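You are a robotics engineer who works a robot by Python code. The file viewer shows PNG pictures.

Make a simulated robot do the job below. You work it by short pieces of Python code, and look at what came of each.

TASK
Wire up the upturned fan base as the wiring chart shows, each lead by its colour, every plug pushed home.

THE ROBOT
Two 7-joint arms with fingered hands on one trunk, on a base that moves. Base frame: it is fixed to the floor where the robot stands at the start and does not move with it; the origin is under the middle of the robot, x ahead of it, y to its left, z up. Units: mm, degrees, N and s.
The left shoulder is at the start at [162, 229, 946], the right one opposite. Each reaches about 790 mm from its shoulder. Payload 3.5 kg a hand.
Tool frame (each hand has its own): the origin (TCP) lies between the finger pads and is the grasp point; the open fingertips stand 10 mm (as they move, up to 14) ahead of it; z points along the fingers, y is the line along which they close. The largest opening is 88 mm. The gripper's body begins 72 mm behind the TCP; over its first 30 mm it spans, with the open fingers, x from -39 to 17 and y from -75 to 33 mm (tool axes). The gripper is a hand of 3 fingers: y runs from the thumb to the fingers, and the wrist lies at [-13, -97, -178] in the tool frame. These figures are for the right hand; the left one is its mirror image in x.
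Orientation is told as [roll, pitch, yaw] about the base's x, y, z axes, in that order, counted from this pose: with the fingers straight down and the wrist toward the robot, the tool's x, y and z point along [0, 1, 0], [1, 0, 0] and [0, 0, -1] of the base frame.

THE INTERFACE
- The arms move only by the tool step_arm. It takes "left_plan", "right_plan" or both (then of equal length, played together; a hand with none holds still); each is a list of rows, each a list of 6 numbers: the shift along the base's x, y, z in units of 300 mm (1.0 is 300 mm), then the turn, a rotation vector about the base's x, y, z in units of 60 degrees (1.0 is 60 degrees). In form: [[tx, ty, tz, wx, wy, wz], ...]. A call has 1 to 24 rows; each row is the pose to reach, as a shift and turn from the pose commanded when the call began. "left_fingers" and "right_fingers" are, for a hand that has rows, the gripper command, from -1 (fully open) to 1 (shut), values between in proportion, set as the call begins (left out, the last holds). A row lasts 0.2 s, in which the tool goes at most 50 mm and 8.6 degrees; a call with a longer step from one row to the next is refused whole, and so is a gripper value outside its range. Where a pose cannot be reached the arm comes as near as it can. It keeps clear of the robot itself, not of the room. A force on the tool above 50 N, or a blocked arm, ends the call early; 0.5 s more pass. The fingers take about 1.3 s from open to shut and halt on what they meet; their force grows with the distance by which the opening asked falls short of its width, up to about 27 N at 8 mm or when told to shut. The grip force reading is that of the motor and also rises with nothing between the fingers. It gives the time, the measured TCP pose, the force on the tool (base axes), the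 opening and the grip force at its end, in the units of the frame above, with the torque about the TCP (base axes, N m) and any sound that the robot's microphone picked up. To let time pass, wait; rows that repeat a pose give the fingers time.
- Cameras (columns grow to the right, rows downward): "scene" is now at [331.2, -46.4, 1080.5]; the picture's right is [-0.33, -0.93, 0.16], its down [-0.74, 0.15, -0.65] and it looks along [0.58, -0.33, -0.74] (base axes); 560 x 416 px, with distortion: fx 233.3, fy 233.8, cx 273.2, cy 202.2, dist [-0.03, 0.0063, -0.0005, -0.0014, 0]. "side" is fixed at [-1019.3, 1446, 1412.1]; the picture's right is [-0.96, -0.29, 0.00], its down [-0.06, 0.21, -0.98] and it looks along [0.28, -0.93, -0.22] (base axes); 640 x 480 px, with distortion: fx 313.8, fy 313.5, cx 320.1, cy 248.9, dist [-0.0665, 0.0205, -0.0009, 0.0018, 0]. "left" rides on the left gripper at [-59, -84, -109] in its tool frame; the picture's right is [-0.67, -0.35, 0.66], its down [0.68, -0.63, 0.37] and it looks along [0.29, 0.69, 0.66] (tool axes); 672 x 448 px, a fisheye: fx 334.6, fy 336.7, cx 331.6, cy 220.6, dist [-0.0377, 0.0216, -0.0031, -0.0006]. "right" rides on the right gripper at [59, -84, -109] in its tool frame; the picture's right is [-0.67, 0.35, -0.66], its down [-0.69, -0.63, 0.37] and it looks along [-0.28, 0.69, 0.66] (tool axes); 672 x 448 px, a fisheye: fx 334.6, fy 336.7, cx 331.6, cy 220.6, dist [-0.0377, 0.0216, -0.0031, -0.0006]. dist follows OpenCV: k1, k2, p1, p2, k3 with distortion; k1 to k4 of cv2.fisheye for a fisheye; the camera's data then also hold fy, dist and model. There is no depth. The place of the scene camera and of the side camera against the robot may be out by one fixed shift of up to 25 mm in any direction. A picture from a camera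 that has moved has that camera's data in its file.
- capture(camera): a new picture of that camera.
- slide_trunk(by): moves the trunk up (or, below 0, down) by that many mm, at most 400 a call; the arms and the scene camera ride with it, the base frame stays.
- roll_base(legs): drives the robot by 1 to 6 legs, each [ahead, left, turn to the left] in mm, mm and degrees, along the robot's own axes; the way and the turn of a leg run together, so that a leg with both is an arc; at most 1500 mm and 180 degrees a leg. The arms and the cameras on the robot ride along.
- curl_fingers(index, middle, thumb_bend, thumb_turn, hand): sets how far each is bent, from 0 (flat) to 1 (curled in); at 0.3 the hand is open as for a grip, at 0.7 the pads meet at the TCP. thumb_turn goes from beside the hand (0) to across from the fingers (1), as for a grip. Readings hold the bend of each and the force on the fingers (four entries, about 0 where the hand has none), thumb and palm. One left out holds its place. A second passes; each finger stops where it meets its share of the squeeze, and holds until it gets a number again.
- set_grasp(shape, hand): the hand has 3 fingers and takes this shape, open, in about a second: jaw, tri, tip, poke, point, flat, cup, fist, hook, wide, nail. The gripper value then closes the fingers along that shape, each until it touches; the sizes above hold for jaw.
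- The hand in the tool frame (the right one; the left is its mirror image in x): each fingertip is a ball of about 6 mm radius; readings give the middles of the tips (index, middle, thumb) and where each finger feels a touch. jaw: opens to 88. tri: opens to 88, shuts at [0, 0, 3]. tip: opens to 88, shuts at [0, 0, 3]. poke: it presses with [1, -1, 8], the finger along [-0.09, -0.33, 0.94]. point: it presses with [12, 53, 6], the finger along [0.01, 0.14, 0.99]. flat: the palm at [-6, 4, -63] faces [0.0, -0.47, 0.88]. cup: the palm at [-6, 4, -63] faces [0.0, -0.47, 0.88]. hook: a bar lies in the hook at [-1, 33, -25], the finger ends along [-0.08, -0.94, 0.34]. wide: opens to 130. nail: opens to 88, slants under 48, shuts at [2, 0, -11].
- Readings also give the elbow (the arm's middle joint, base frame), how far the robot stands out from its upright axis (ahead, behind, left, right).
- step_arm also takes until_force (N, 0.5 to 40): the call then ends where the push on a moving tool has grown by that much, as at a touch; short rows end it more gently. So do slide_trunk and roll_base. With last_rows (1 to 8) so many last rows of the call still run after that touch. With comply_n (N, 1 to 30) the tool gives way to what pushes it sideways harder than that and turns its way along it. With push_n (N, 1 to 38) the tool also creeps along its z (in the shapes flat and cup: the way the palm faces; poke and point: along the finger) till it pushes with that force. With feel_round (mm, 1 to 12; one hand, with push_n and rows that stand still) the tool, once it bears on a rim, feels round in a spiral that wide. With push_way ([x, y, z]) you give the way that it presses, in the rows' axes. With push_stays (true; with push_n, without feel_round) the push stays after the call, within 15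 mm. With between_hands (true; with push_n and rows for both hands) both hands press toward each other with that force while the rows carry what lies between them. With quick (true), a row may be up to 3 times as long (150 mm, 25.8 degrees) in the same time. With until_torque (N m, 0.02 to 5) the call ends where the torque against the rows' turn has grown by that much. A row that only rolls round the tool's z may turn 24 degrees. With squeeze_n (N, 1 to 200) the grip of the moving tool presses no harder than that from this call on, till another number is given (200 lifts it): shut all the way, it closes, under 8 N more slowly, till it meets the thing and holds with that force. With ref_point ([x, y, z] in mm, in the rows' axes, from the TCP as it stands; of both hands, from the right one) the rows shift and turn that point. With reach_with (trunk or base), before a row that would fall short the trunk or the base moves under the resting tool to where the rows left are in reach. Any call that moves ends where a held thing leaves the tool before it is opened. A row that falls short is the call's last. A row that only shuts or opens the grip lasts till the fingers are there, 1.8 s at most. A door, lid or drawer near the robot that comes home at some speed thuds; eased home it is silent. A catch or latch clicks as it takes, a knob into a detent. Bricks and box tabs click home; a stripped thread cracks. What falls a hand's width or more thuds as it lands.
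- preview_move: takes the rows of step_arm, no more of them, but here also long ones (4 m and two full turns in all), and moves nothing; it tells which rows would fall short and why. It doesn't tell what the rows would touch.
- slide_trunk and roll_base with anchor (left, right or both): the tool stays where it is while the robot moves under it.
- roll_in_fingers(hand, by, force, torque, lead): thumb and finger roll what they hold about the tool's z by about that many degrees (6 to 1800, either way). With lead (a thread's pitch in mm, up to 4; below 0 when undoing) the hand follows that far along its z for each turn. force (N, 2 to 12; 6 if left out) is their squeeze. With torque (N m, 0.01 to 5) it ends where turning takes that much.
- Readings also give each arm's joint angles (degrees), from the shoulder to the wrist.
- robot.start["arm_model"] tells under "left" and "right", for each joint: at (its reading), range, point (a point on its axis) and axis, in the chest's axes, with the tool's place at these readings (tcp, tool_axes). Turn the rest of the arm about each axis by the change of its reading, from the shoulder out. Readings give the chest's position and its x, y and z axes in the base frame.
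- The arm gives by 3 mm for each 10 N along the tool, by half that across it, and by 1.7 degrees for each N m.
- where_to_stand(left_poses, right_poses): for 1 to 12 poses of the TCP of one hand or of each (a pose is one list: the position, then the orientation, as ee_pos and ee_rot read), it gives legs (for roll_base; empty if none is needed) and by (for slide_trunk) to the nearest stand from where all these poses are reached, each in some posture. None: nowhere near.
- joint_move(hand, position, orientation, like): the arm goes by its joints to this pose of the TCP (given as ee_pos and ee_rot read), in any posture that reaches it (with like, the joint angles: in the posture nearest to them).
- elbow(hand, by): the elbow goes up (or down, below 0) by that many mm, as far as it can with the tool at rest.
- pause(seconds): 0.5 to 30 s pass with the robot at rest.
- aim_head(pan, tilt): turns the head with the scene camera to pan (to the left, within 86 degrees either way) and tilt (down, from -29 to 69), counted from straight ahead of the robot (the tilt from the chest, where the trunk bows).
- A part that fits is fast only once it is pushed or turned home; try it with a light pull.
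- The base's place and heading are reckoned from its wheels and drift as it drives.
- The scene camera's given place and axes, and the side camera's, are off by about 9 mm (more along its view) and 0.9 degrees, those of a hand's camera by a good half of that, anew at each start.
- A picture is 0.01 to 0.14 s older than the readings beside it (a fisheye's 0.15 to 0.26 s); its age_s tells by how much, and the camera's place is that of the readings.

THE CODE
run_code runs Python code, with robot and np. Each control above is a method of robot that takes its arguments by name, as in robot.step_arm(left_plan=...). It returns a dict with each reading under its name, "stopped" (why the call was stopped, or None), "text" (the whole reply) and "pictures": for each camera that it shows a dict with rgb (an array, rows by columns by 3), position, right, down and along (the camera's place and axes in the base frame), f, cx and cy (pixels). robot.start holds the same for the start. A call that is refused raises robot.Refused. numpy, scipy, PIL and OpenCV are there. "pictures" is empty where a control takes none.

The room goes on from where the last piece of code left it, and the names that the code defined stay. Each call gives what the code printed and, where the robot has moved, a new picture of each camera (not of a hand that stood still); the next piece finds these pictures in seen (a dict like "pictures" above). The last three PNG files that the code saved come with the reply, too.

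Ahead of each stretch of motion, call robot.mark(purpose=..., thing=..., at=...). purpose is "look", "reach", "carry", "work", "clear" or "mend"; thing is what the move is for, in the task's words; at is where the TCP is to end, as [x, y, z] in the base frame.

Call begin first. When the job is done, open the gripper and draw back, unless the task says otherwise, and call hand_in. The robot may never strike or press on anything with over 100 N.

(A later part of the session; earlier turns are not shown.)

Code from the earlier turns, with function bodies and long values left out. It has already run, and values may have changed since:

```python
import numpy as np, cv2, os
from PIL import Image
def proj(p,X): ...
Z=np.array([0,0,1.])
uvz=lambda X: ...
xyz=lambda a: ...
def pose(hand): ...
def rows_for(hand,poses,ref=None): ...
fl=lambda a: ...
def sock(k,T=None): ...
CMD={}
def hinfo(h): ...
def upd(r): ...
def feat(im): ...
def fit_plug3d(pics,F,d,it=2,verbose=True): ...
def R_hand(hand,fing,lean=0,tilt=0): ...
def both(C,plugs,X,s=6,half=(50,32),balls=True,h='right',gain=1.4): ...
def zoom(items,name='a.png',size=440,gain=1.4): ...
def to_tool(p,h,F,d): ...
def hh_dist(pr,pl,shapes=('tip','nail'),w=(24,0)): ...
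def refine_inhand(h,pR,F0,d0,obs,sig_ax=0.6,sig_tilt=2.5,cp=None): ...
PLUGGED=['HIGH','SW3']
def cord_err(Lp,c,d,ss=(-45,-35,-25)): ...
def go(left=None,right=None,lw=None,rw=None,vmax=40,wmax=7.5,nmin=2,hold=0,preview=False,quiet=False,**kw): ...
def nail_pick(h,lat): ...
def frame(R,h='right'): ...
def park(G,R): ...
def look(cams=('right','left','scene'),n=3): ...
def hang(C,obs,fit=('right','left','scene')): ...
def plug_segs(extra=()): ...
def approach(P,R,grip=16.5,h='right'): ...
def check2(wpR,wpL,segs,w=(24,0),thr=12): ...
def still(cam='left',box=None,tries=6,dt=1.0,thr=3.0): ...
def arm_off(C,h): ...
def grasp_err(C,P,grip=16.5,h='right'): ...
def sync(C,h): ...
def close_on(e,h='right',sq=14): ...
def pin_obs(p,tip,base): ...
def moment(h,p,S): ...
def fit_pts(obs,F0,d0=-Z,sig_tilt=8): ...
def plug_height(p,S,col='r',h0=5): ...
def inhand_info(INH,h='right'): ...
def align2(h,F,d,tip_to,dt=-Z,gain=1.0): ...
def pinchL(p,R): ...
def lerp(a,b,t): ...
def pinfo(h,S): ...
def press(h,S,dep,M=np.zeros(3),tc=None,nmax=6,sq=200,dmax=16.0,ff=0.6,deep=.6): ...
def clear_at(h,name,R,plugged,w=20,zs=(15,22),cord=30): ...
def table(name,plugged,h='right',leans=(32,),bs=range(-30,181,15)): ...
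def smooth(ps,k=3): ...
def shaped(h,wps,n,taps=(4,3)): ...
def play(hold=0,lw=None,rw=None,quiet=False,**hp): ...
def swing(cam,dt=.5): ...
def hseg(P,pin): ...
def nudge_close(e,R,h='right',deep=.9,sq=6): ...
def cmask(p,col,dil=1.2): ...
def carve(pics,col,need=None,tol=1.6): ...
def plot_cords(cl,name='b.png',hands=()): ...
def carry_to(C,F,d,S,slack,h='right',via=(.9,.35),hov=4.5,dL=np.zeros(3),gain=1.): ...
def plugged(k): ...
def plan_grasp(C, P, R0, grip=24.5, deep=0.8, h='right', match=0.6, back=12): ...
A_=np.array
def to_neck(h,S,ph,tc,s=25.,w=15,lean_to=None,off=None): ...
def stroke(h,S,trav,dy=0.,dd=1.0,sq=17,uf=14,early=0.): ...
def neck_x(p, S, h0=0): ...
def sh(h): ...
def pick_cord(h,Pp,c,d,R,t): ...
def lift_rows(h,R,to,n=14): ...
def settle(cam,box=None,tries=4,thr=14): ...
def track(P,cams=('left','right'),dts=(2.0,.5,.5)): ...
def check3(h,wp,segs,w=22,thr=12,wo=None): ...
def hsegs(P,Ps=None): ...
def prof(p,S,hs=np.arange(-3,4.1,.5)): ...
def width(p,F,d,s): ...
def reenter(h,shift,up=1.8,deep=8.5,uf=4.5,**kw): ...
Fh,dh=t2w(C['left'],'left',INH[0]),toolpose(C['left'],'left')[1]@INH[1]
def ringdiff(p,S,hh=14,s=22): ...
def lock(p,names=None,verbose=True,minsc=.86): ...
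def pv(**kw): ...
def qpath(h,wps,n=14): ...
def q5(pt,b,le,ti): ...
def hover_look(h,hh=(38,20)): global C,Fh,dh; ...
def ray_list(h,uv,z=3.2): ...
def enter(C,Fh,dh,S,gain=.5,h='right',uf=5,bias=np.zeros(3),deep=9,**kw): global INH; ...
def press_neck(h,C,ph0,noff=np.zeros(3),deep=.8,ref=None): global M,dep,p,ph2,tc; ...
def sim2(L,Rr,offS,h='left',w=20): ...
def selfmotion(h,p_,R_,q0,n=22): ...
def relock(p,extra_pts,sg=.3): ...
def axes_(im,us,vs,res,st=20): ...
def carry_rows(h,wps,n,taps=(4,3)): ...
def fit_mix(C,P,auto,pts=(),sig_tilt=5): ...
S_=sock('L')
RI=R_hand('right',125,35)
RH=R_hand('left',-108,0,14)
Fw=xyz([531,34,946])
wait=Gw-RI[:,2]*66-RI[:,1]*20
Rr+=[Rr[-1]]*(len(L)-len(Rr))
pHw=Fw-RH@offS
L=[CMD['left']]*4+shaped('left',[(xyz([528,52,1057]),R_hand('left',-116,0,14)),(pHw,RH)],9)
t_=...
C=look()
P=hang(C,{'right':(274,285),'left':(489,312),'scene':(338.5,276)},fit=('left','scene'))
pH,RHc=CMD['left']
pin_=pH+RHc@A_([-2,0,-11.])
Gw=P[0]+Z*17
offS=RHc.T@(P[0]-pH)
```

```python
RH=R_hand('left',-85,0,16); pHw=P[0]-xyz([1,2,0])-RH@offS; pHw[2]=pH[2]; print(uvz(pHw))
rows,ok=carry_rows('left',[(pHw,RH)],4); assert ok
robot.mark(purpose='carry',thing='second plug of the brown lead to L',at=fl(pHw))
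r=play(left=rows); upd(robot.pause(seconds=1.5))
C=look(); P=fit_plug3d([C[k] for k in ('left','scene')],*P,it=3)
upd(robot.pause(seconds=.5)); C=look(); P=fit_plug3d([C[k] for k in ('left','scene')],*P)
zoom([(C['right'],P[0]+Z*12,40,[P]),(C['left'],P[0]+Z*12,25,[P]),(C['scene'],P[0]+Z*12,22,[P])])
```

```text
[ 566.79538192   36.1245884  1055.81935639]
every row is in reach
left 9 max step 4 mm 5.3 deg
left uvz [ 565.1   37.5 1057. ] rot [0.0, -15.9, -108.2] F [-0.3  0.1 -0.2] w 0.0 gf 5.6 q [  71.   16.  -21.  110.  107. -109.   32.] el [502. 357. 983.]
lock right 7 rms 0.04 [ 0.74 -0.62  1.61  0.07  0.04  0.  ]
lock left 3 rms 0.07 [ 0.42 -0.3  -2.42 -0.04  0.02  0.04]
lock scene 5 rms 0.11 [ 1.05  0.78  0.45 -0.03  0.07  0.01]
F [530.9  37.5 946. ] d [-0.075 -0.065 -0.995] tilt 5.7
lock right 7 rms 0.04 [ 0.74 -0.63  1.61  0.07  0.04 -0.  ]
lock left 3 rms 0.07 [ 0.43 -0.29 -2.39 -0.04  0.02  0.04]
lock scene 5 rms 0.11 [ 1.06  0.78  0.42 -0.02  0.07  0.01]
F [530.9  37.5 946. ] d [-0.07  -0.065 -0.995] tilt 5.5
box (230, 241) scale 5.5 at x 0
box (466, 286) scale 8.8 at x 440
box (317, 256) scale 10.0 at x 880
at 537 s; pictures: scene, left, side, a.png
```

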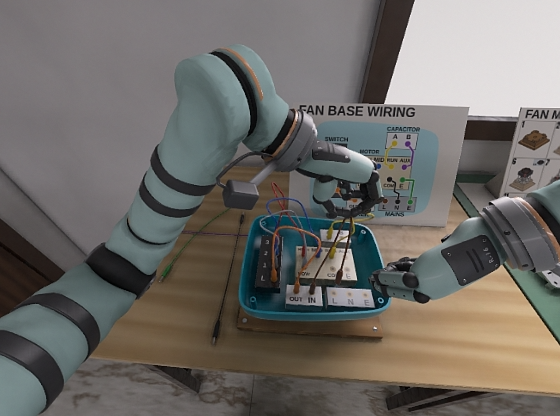

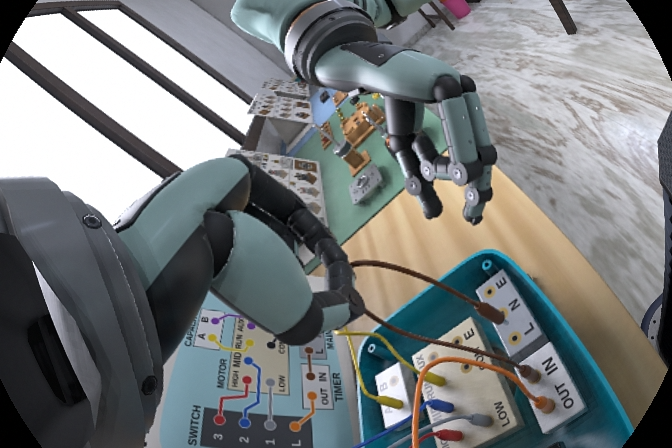

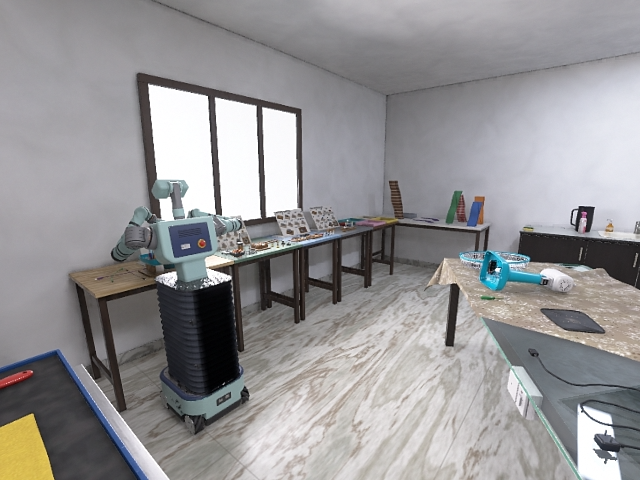

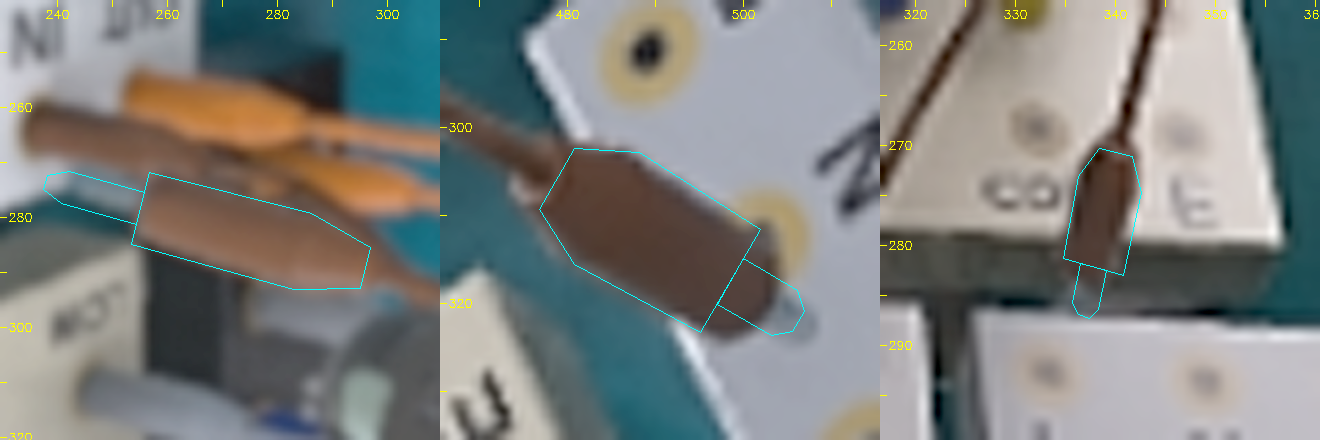

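```python
P=(P[0]+Z*.7,P[1])
G,RG,wp=plan_grasp(C,P,R_hand('right',121,32),grip=17,deep=.3,h='right')
check3('right',wp,hsegs(P),w=19)
t_=pv(right=wp); print(t_); assert 'every row' in t_
assert hh_dist(wp[-1],CMD['left'],('tip','nail'),(20,0))[0]>14
robot.mark(purpose='reach',thing='second plug of the brown lead',at=fl(wp[-1][0]))
r=go(right=wp,vmax=18,hold=3,rw=21)
C=look()
e=grasp_err(C,P,17,'right')
both(C,[P],P[0]+Z*12,h='right')
```

```text
in-hand lean 37.4 ytilt -0.4
hands 17.1 ('wrist', 'ix0')
  hang 3.0 ('ix2', 14) end 3.0
every row is in reach
right uvz [532.2  38.6 965.1] rot [-31.8, 0.6, 97.7] F [0.1 0.2 0. ] w 19.0 gf 0.1 q [ 61.  64. -38. 135. 113. -70. -34.] el [ 427. -348. 1047.]
lock right 6 rms 0.06 [ 1.28 -0.76  0.83  0.1   0.08  0.01]
lock left 3 rms 0.02 [-0.74 -0.37 -1.11 -0.03 -0.03  0.04]
lock scene 0 rms 0.00 [ 1.06  0.78  0.42 -0.02  0.07  0.01]
err lean 1.8 fingers -1.4 up -0.7 tips [ 0.4 -0.4  4. ]
at 539 s; pictures: scene, right, side, a.png
```

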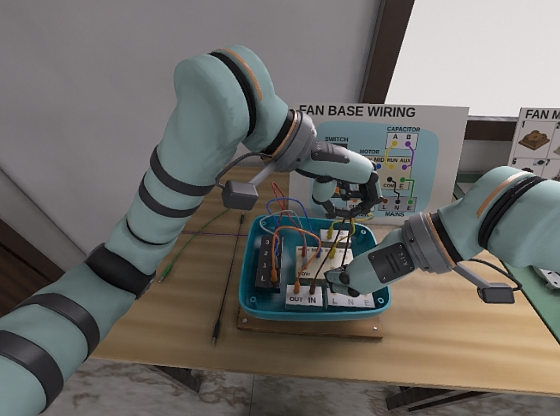

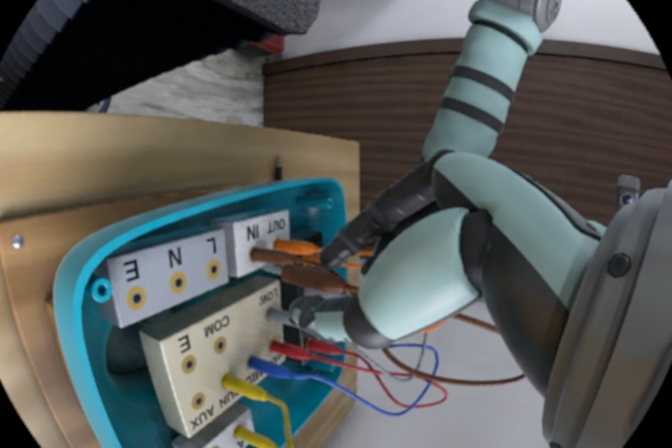

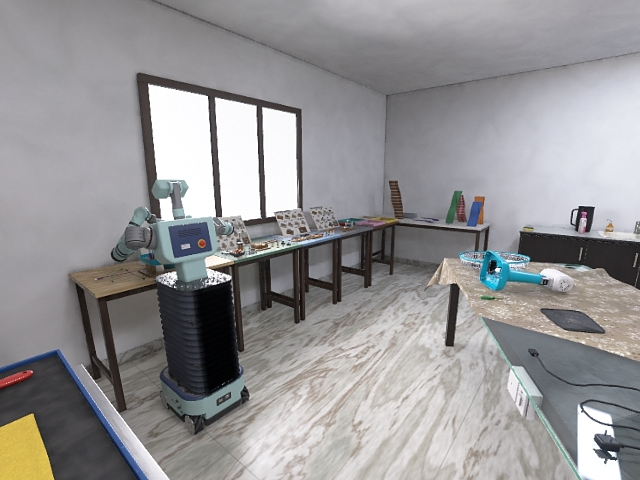

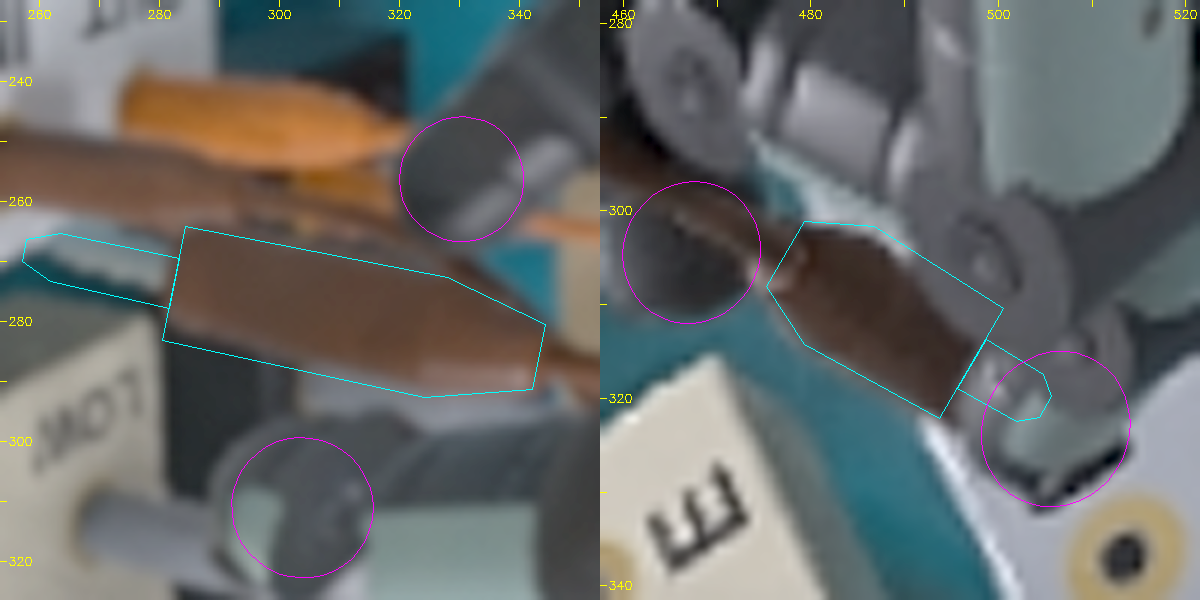

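```python
hl,y=frame(RG,'right'); P2=(P[0]+hl*.2,P[1]); e=grasp_err(C,P2,17,'right')
nudge_close(e-y*(e@y)*.5,RG,'right',deep=.5)
C=look()
both(C,[P2],P2[0]+Z*8,h='right')
```

```text
err lean 2.0 fingers -1.4 up -0.7 tips [ 0.4 -0.4  4. ]
{'grip_width': 5.0, 'grip_force': 3.1, 'finger forces': [5.3, 0.0, 0.1, 0.1, 5.1, 0.0], 'fingertips': [[1.8, 8.2, 3.7], [-7.8, -3.5, -42.8], [-0.8, -8.9, 2.0]], 'touch': [[-0.4, 4.0, 4.8], None, [-0.8, -5.3, 2.9]]}
lock right 6 rms 0.04 [ 0.77 -0.02 -0.11  0.05  0.04  0.01]
lock left 3 rms 0.02 [-0.74 -0.15 -0.99 -0.03 -0.03  0.05]
lock scene 1 rms 0.00 [ 1.11  0.84  0.39 -0.03  0.08  0.01]
at 540 s; pictures: scene, right, side, a.png
```

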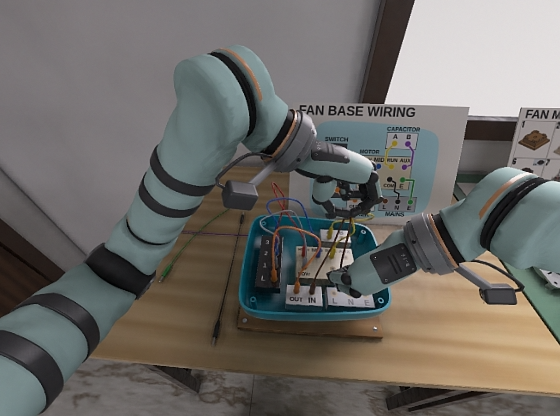

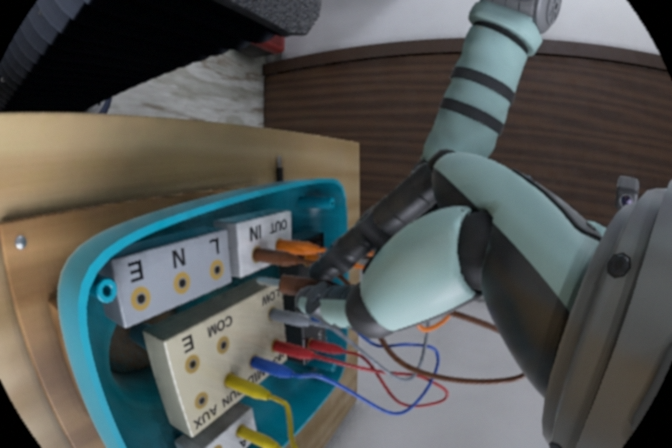

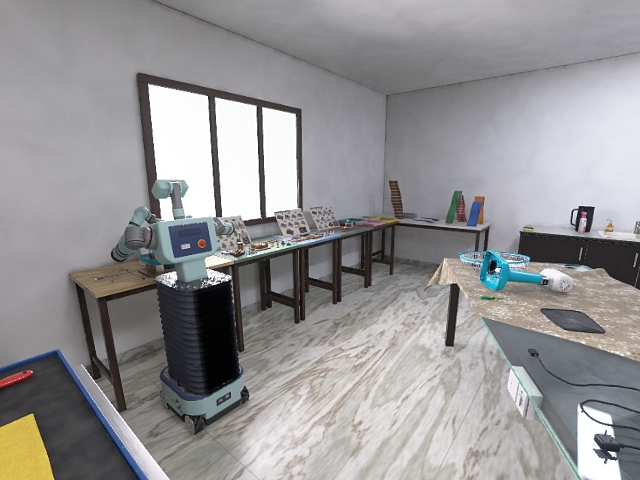

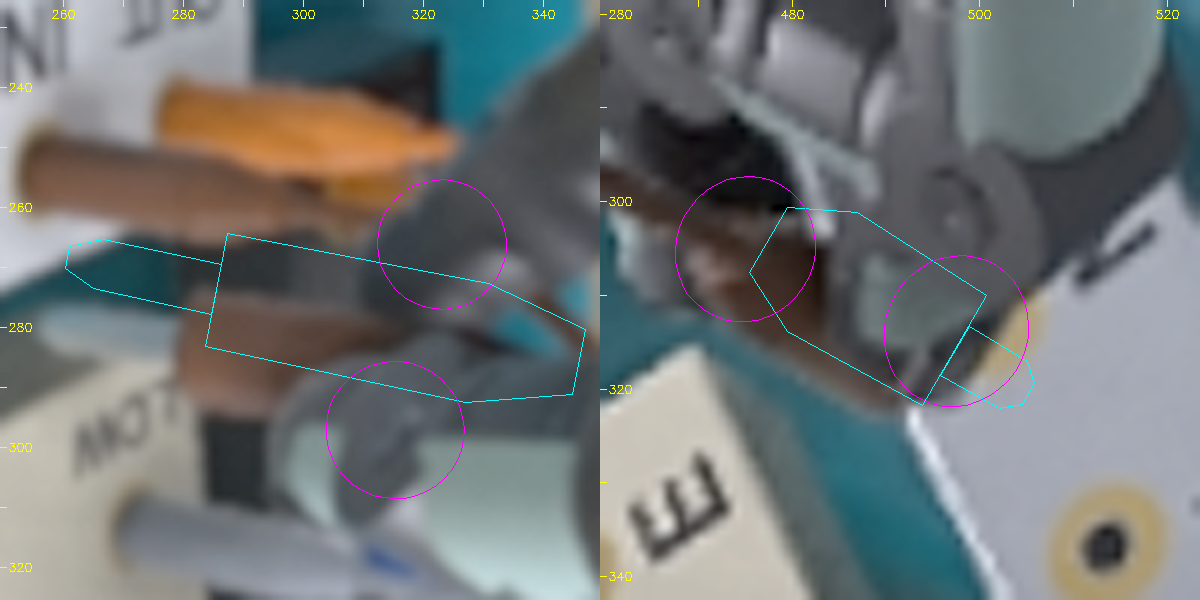

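```python
upd(robot.pause(seconds=.5)); hinfo('right')
C=look(('right','left'))
both(C,[P2],P2[0]+Z*8,h='right')
```

```text
{'grip_width': 5.1, 'grip_force': 3.7, 'finger forces': [3.1, 0.0, 0.1, 0.0, 3.0, 0.1], 'fingertips': [[1.2, 7.5, 4.0], [-7.6, -3.6, -45.5], [-0.4, -9.9, 2.3]], 'touch': [[-0.6, 2.9, 4.3], None, [0.1, -5.4, 2.9]]}
lock right 6 rms 0.03 [ 0.77 -0.05 -0.1   0.04  0.03  0.01]
lock left 3 rms 0.01 [-0.75 -0.17 -0.99 -0.03 -0.03  0.05]
at 541 s; pictures: scene, side, a.png
```

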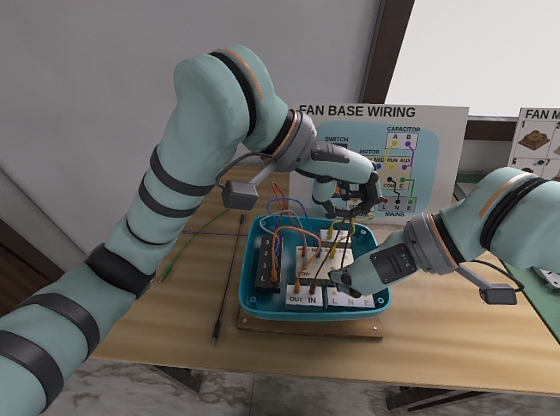

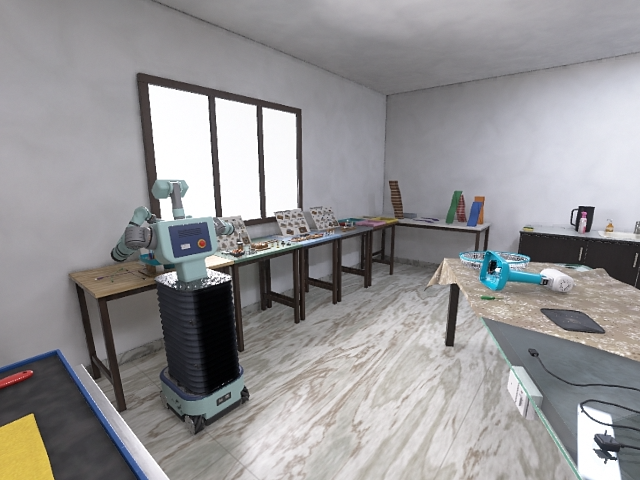

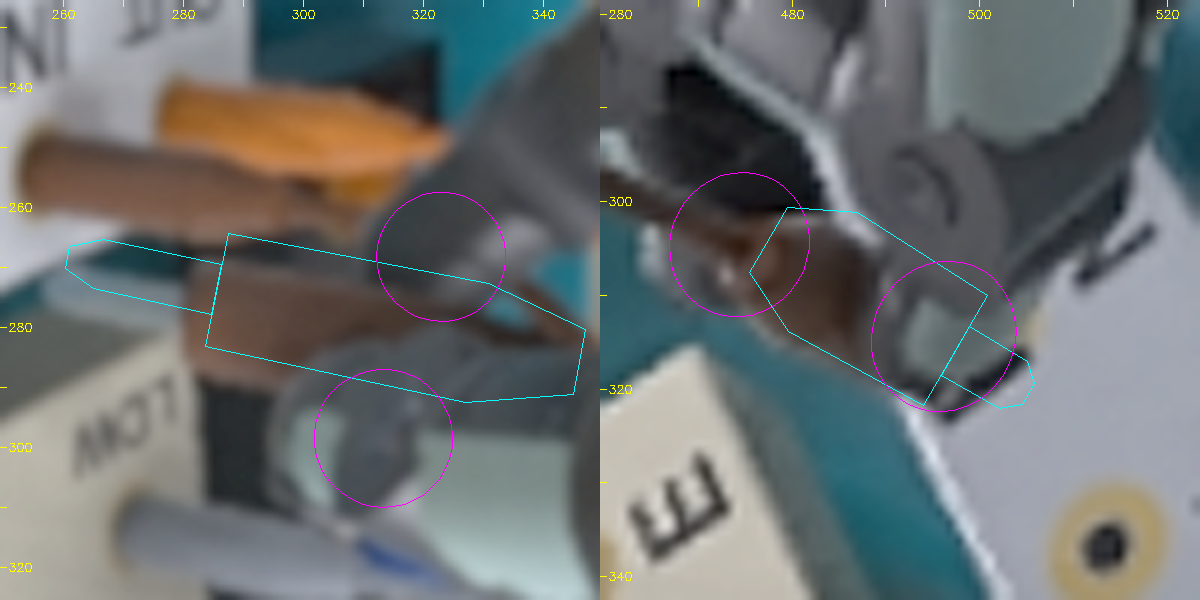

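```python
obs=pin_obs(C['right'],(257.0,273.3),(277,277.3))+[(C['right'],2,A_([287,279.8]),.4,True),(C['left'],12,proj(C['left'],P2[0]-P2[1]*12)+A_([-.4,.7]),.5,True),(C['left'],30,A_([475.5,304.5]),1.2)]
F,d=refine_inhand('right',C['right'],*P2,obs,sig_tilt=4,sig_ax=1.0)
INH=to_tool(C['right'],'right',F,d); print(INH)
wpI,wpH=carry_to(C,F,d,S_,slack=34,h='right',gain=.7,dL=xyz([10,14,0]),hov=4.)
assert np.linalg.norm(wpI[-1][0]-pose('right')[0])<35 and hh_dist(wpI[-1],wpH[-1],('tip','nail'),(9,0))[0]>15
robot.mark(purpose='carry',thing='second plug of the brown lead to L',at=fl(wpI[-1][0]))
r=go(right=wpI,left=wpH,vmax=14,hold=4,squeeze_n=7); hinfo('right')
hover_look('right')
```

```text
chi2 4.1 tip [531.41  33.27 932.3 ] sd [0.36 0.81 0.63] d [-0.067 -0.114 -0.991] tilt 7.6 grip at 17.8
(array([11.25247895, -3.25747199, 17.14043238]), array([ 0.6211913 , -0.05323335,  0.78184882]))
move [  1.9   0.5 -26.5] strand now 95 seated 87
 hands (np.float64(45.5), 'wrist', 'ix0') []
 hands (np.float64(43.6), 'wrist', 'ix0') [('IN', 12.4, 'ix1')]
left uvz [577.3  51.2 997.4] rot [0.0, -15.9, -108.2] F [-0.2  0.6 -1.1] w 0.0 gf 6.7 q [  61.   15.  -21.  111.  102. -108.   22.] el [475. 365. 936.]
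right uvz [534.   36.9 940.1] rot [-36.4, -1.9, 97.8] F [-0.3 -0.  -0.1] w 4.5 gf 7.1 q [ 51.  63. -35. 136. 106. -64. -42.] el [ 399. -355. 1016.]
{'grip_width': 4.5, 'grip_force': 7.1, 'finger forces': [5.8, 0.0, 0.0, 0.1, 5.8, 0.0], 'fingertips': [[1.3, 7.2, 3.6], [-7.5, -2.1, -48.3], [-0.3, -9.2, 2.0]], 'touch': [[-0.1, 4.0, 3.5], None, [-0.7, -5.5, 3.4]]}
lock right 6 rms 0.10 [ 0.94 -0.96 -0.24  0.19  0.03 -0.02]
lock left 4 rms 0.16 [-0.5  -0.2  -1.96 -0.07 -0.06 -0.01]
lock scene 0 rms 0.00 [ 1.06  0.78  0.42 -0.02  0.07  0.01]
tip [ 0.  -0.2  4.2] hole px {'right': array([249.4, 271.6]), 'left': array([489.2, 285.4]), 'scene': array([333.4, 292.9])}
box (240, 239) scale 6.84 at x 0
box (462, 259) scale 13.0 at x 520
box (320, 275) scale 18.57 at x 1040
at 543 s; pictures: scene, right, left, side, a.png
```

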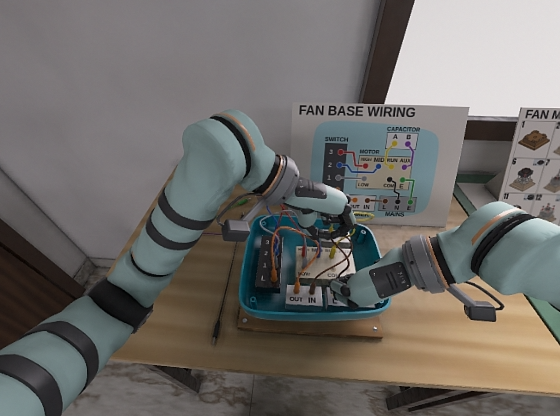

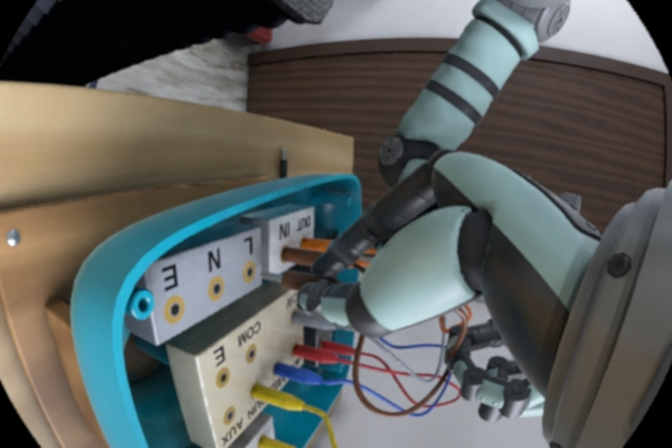

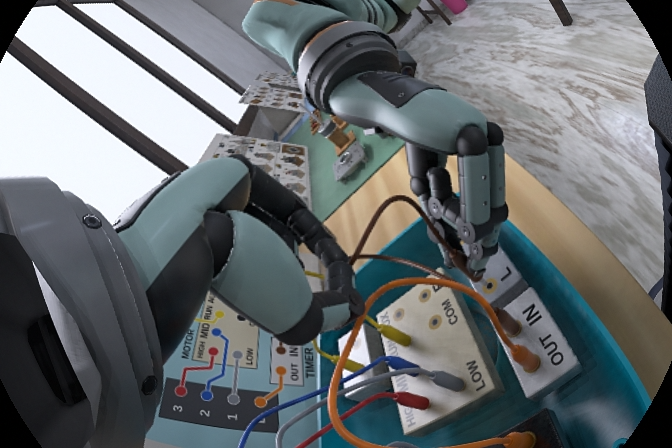

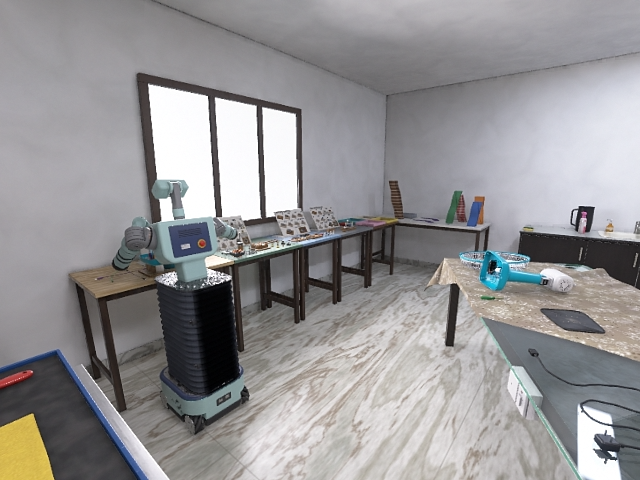

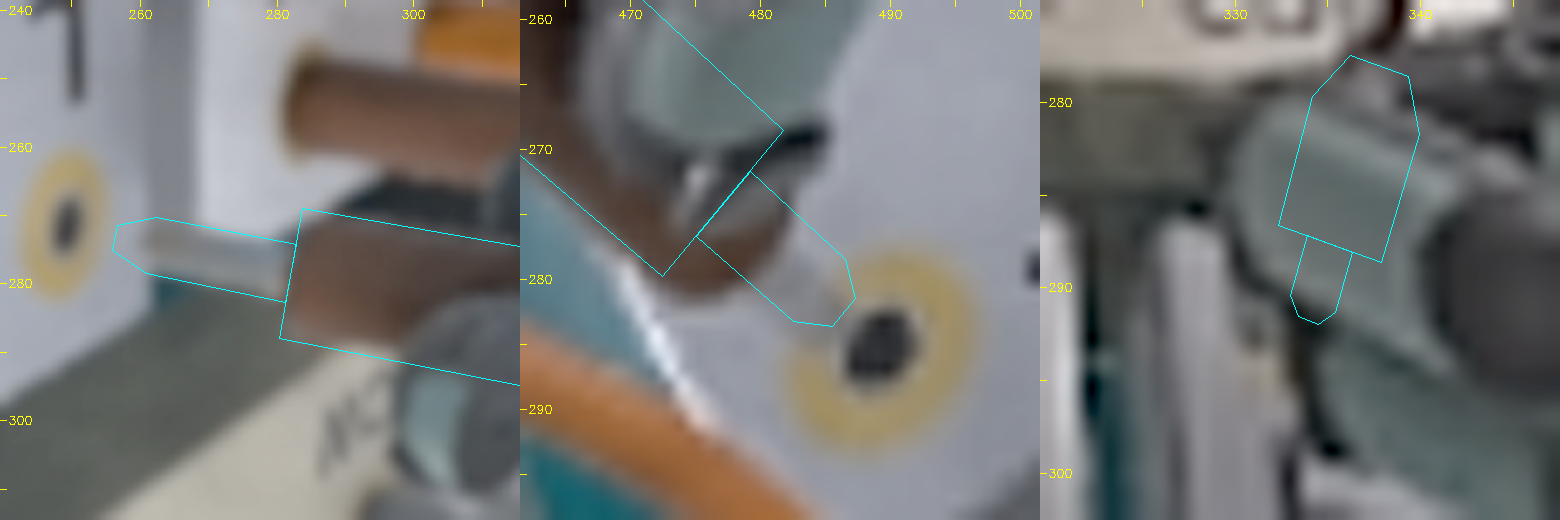

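```python
ringdiff(C['left'],S_,hh=13,s=18); a_=np.array(Image.open('a.png'))
zoom([(C['right'],A_([265,274]),20,[])],size=468,gain=1.0); b_=np.array(Image.open('a.png')).astype(float); b_=np.clip((b_-70)*3,0,255).astype(np.uint8)
Image.fromarray(np.hstack([a_[:,:936],b_])).save('a.png')
ray_list('right',(258.3,274.6),z=4.4)
```

```text
box (245, 254) scale 11.7 at x 0
-3 [ 0.2 -1.1  5.9] [484.7 280.6] [334.7 291.3]
-2 [ 0.5 -0.4  5.4] [485.1 282.1] [334.1 291.2]
-1 [0.8 0.4 4.9] [485.5 283.6] [333.6 291.1]
0 [1.1 1.2 4.4] [485.9 285. ] [333. 291.]
1 [1.5 2.  3.9] [486.3 286.5] [332.5 290.9]
2 [1.8 2.8 3.4] [486.7 288. ] [331.9 290.9]
at 543 s; pictures: a.png
```

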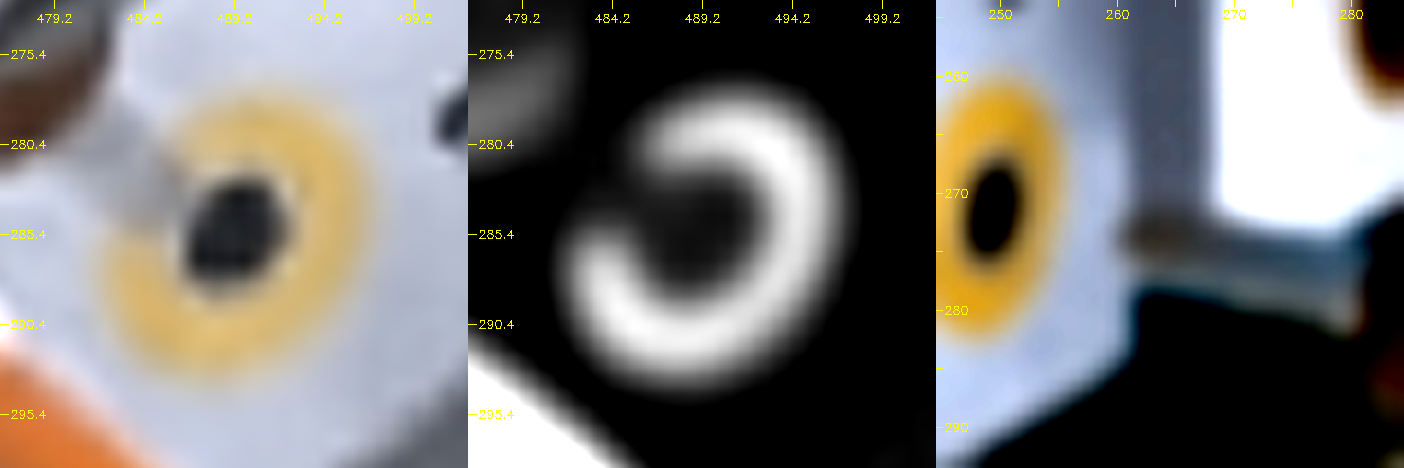

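```python
obs=pin_obs(C['right'],(258.6,274.4),(277,277.7))+[(C['right'],2,A_([287,279.7]),.4,True),(C['left'],-11,A_([484.2,282.4]),.35,True),(C['left'],-13.6,A_([486.2,284.2]),.9),(C['left'],2,proj(C['left'],Fh-dh*2)+A_([-.3,.4]),.6,True)]
F,d=refine_inhand('right',C['right'],Fh,dh,obs,sig_tilt=2.5,sig_ax=1.)
print(uvz(F+14*d-S_)); assert np.linalg.norm((F+14*d-S_)[:2])<2
robot.mark(purpose='work',thing='brown lead plug into L',at=fl(S_+Z*25))
p,dep,M,ph,tc=enter(C,F,d,S_,h='right',gain=.4,uf=4.5,deep=8.8)
zoom([(p,S_+Z*12,45,[(S_+Z*(14-dep),-Z)])],size=600)
```

```text
chi2 3.3 tip [535.74  37.3  906.04] sd [0.17 0.35 0.3 ] d [ 0.008 -0.021 -1.   ] tilt 1.3 grip at 17.8
[0.81724894 0.7388394  4.43090529]
right uvz [533.6  35.  927.5] rot [-36.6, -2.3, 97.8] F [-0.2 -0.3  1.8] w 4.8 gf 6.9 q [ 48.  63. -35. 136. 104. -63. -44.] el [ 394. -360. 1008.]
{'grip_width': 4.8, 'grip_force': 6.9, 'finger forces': [6.0, 0.1, 0.0, 0.0, 6.2, 0.0], 'fingertips': [[2.2, 7.3, 3.8], [-7.5, -2.1, -48.3], [-0.3, -9.2, 2.0]], 'touch': [[-0.4, 4.7, 4.7], None, [-0.9, -3.9, 3.0]]}
   depth 8.0 ph 7.2 TC deep -1.0 y 2.2 | tips deep -1.7 y 1.3 z 23.5 dz 2.2 | F deep -0.3 y -0.2 | M deep -46 y -13
box (249, 237) scale 6.67 at x 0
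at 545 s; pictures: scene, right, side, a.png
```

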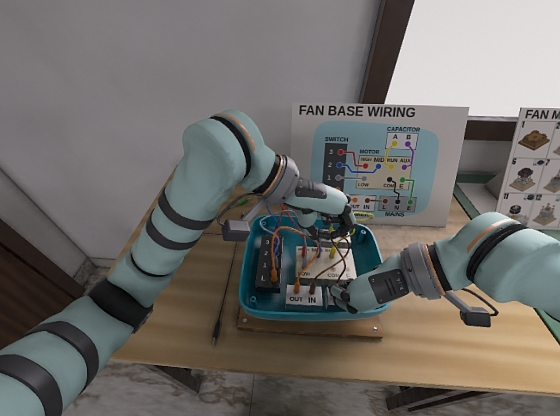

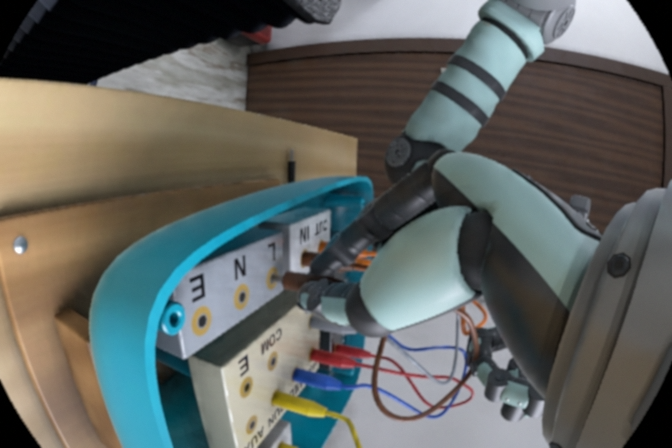

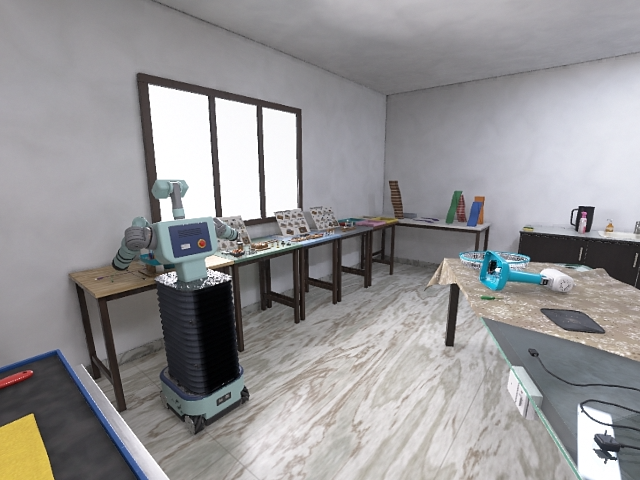

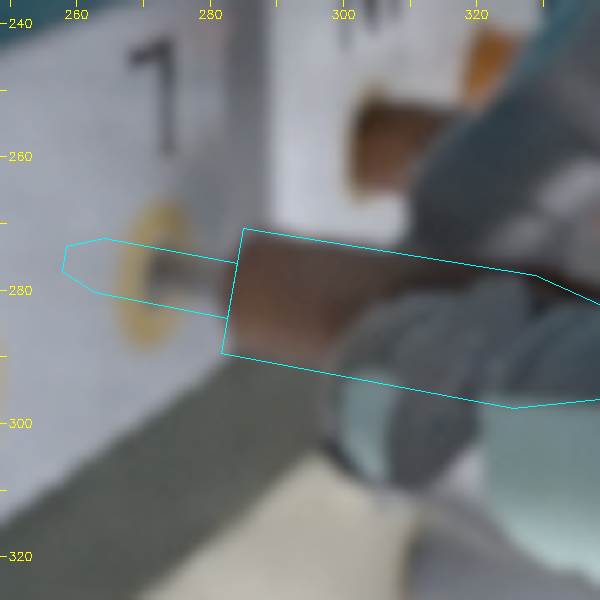

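```python
C=to_neck('right',S_,7.0,tc)
both(C,[(S_+Z*7,-Z)],S_+Z*24,h='right',half=(55,32))
```

```text
right uvz [534.6  36.6 935.3] rot [-36.6, -2.3, 97.8] F [-0.2  0.  -0.5] w 16.3 gf 0.1 q [ 50.  63. -35. 135. 106. -63. -43.] el [ 398. -362. 1016.]
lock right 5 rms 0.13 [ 1.05 -0.69 -0.    0.13  0.02  0.05]
lock left 3 rms 0.19 [-0.51 -0.   -1.62 -0.08 -0.05 -0.02]
err lean 1.0 fingers -1.4 up -0.0 tips [-0.2 -0.2  2.5]
at 548 s; pictures: scene, right, side, a.png
```

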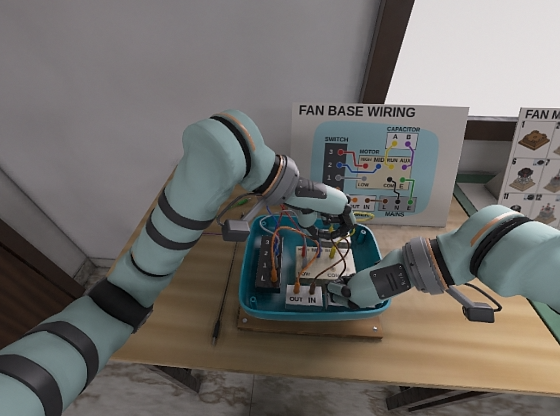

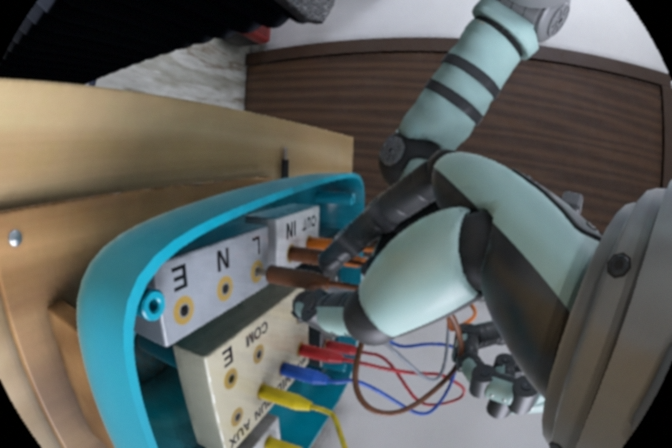

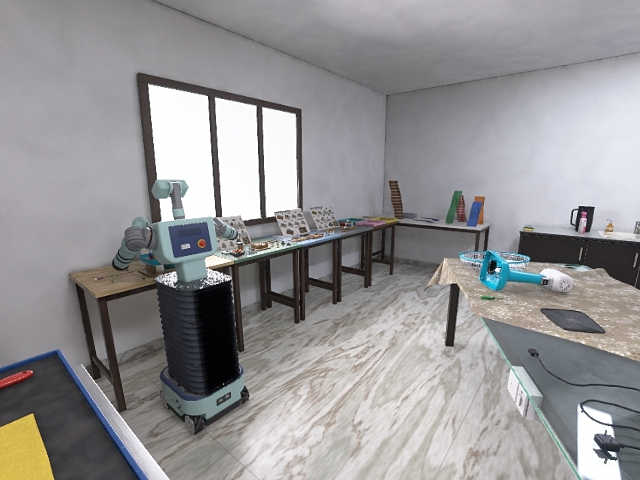

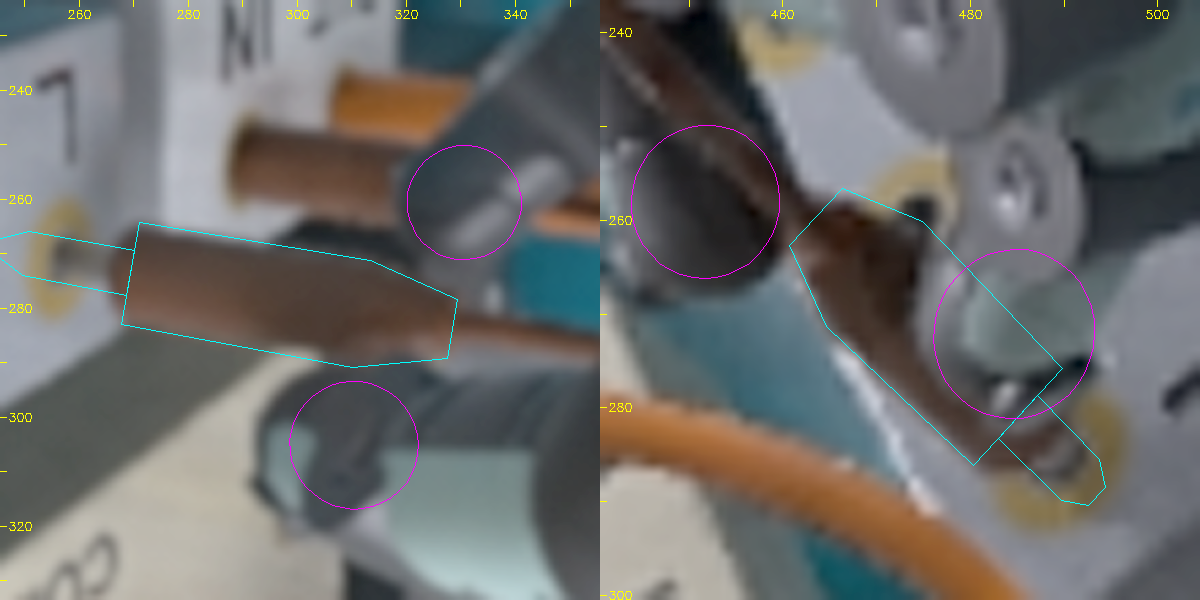

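```python
press_neck('right',C,7.0,deep=.9,ref='IN')
```

```text
err lean 1.0 fingers -1.4 up -0.0 tips [-0.2 -0.2  2.5]
{'grip_width': 6.8, 'grip_force': 6.5, 'finger forces': [4.7, 0.0, 0.0, 0.1, 4.7, 0.0], 'fingertips': [[-0.1, 8.0, 2.6], [-6.9, -2.7, -43.0], [-0.1, -7.9, 2.4]], 'touch': [[0.6, 3.9, 4.1], None, [0.0, -3.2, 4.3]]}
   depth -0.4 ph 7.1 TC deep 1.0 y 1.4 | tips deep 0.9 y 1.5 z 32.8 dz -0.5 | F deep -0.1 y 0.1 | M deep 25 y -10
 [532.5  33.9 926.8] F [-1.9 -1.  13.4] [16.4, 0.0, 0.0, 0.0, 16.8, 0.1] [[0.4, 4.1, 4.0], None, [-2.3, -3.4, 3.0]] 550.1
   depth 8.8 ph 1.2 TC deep -0.9 y 1.4 | tips deep -0.5 y 0.7 z 23.9 dz 1.6 | F deep -2.1 y 0.1 | M deep -60 y -101
[(-1.5, (119, 117, 118)), (-1.0, (119, 113, 101)), (-0.5, (115, 103, 80)), (0.0, (104, 88, 59)), (0.5, (83, 66, 38)), (1.0, (65, 46, 24)), (1.5, (59, 38, 22)), (2.0, (60, 39, 25)), (2.5, (64, 41, 29))]
[(-1.5, (139, 138, 141)), (-1.0, (128, 124, 123)), (-0.5, (109, 102, 96)), (0.0, (86, 75, 66)), (0.5, (66, 51, 40)), (1.0, (53, 35, 23)), (1.5, (51, 31, 20)), (2.0, (52, 31, 21)), (2.5, (53, 32, 21))]
box (252, 232) scale 6.0 at x 0
box (257, 255) scale 13.64 at x 600
at 550 s; pictures: scene, right, side, a.png
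```

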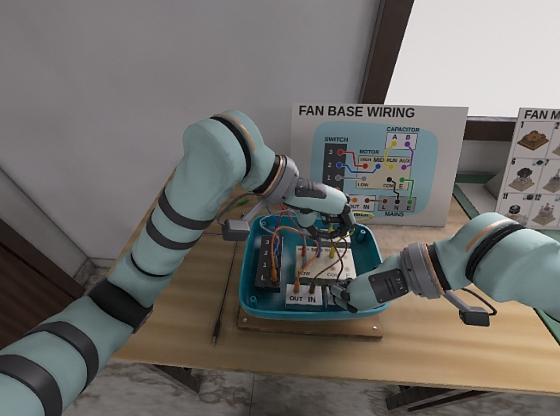

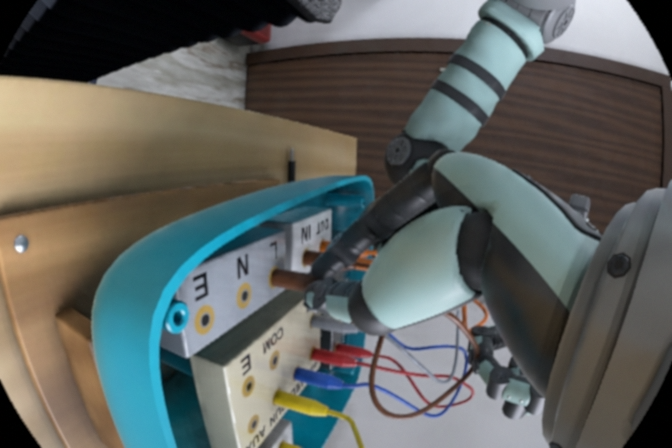

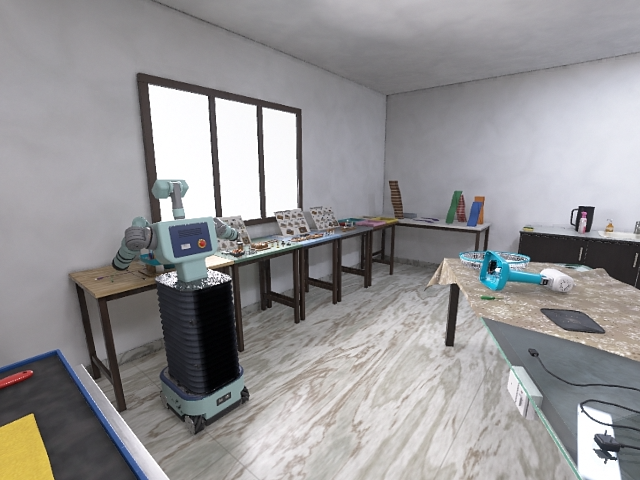

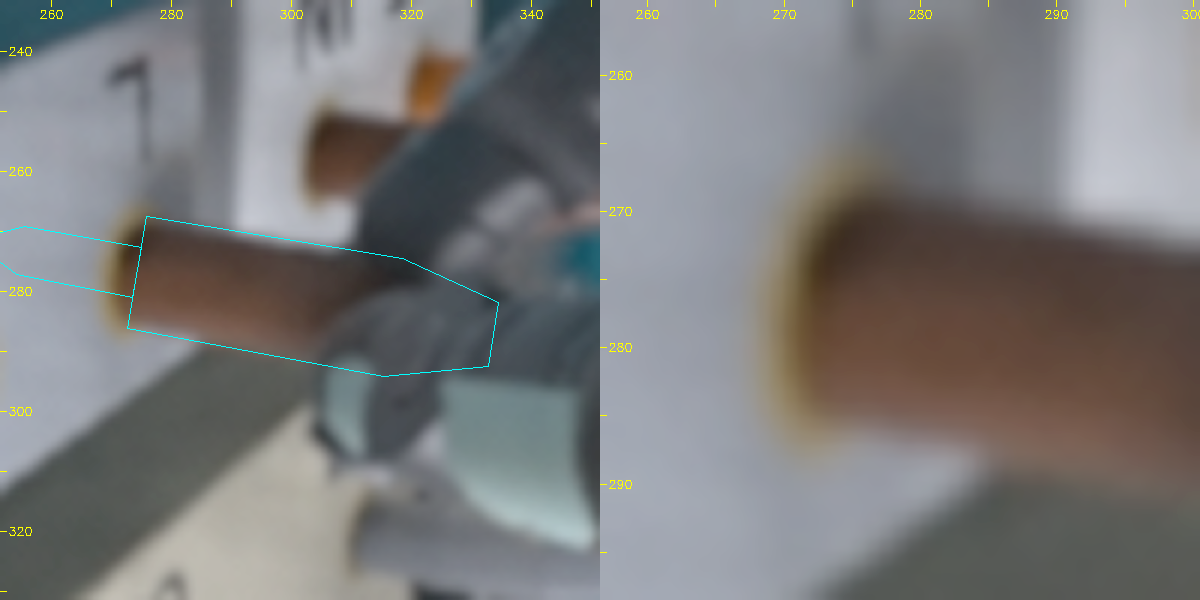

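```python
plugged('L')
def tb(name,pl,bs=range(60,196,15),le=35,w=16):
    print(name,[(b,)+clear_at('right',name,R_hand('right',b,le),pl,w=w,zs=(17,25,32))[:2] for b in bs])
B0=list(PLUGGED)
tb('COM',B0); tb('N',B0+['COM']); tb('B',B0+['COM','N']); tb('AUX',B0+['COM','N','B']); tb('ME',B0+['COM','N','B','AUX']); tb('E',B0+['COM','N','B','AUX','ME'])
print('alt'); tb('ME',B0+['COM','N']); tb('AUX',B0+['COM','N','ME','E','B']); tb('AUX',B0+['B']); tb('COM',B0+['B','AUX'])
```

```text
COM [(60, 3.2, 'Lc'), (75, 2.6, 'Lc'), (90, -1.9, 'Lc'), (105, -6.3, 'Lc'), (120, -5.0, 'Lc'), (135, 0.9, 'Lc'), (150, 0.5, 'L'), (165, 0.8, 'L'), (180, -0.2, 'RUN'), (195, -4.9, 'RUN')]
N [(60, -3.9, 'L'), (75, -10.6, 'L'), (90, -6.1, 'L'), (105, -1.0, 'L'), (120, 4.7, 'L'), (135, 8.7, 'L'), (150, 11.8, 'L'), (165, 14.9, 'L'), (180, 17.9, 'L'), (195, 15.0, 'L')]
B [(60, -3.9, 'A'), (75, -10.6, 'A'), (90, -6.1, 'A'), (105, -1.0, 'A'), (120, 4.7, 'A'), (135, 5.6, 'RUN'), (150, 10.4, 'RUN'), (165, 14.9, 'A'), (180, 17.9, 'A'), (195, 15.0, 'A')]
AUX [(60, -7.9, 'COMc'), (75, -10.6, 'RUN'), (90, -6.1, 'RUN'), (105, -4.8, 'COMc'), (120, -5.0, 'COM'), (135, 0.3, 'COM'), (150, 6.8, 'COM'), (165, 12.3, 'COM'), (180, 14.1, 'Bc'), (195, 5.2, 'Bc')]
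ME [(60, -3.9, 'COM'), (75, -10.6, 'COM'), (90, -6.1, 'COM'), (105, -6.3, 'Nc'), (120, -5.0, 'Nc'), (135, 0.9, 'Nc'), (150, 0.5, 'N'), (165, 0.8, 'N'), (180, -0.2, 'AUX'), (195, -4.9, 'AUX')]
E [(60, -3.9, 'N'), (75, -10.6, 'N'), (90, -6.1, 'N'), (105, -1.0, 'N'), (120, 4.7, 'N'), (135, 8.7, 'N'), (150, 11.8, 'N'), (165, 14.9, 'N'), (180, 17.9, 'N'), (195, 15.0, 'N')]
alt
ME [(60, -3.9, 'COM'), (75, -10.6, 'COM'), (90, -6.1, 'COM'), (105, -6.3, 'Nc'), (120, -5.0, 'Nc'), (135, 0.9, 'Nc'), (150, 0.5, 'N'), (165, 0.8, 'N'), (180, 7.8, 'N'), (195, 15.0, 'COM')]
AUX [(60, -7.9, 'COMc'), (75, -10.6, 'RUN'), (90, -6.1, 'RUN'), (105, -4.8, 'COMc'), (120, -5.0, 'COM'), (135, -0.8, 'MEc'), (150, -3.9, 'ME'), (165, -10.6, 'ME'), (180, -6.1, 'ME'), (195, -1.0, 'ME')]
AUX [(60, -3.9, 'RUN'), (75, -10.6, 'RUN'), (90, -6.1, 'RUN'), (105, -1.0, 'RUN'), (120, 4.7, 'RUN'), (135, 8.7, 'RUN'), (150, 11.8, 'RUN'), (165, 14.9, 'RUN'), (180, 14.1, 'Bc'), (195, 5.2, 'Bc')]
COM [(60, 3.2, 'Lc'), (75, 2.6, 'Lc'), (90, -1.9, 'Lc'), (105, -6.3, 'Lc'), (120, -5.0, 'Lc'), (135, 0.9, 'Lc'), (150, 0.2, 'AUXc'), (165, -8.9, 'AUXc'), (180, -9.8, 'AUXc'), (195, -4.9, 'RUN')]
at 550 s; pictures: none, as the robot has not moved
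```

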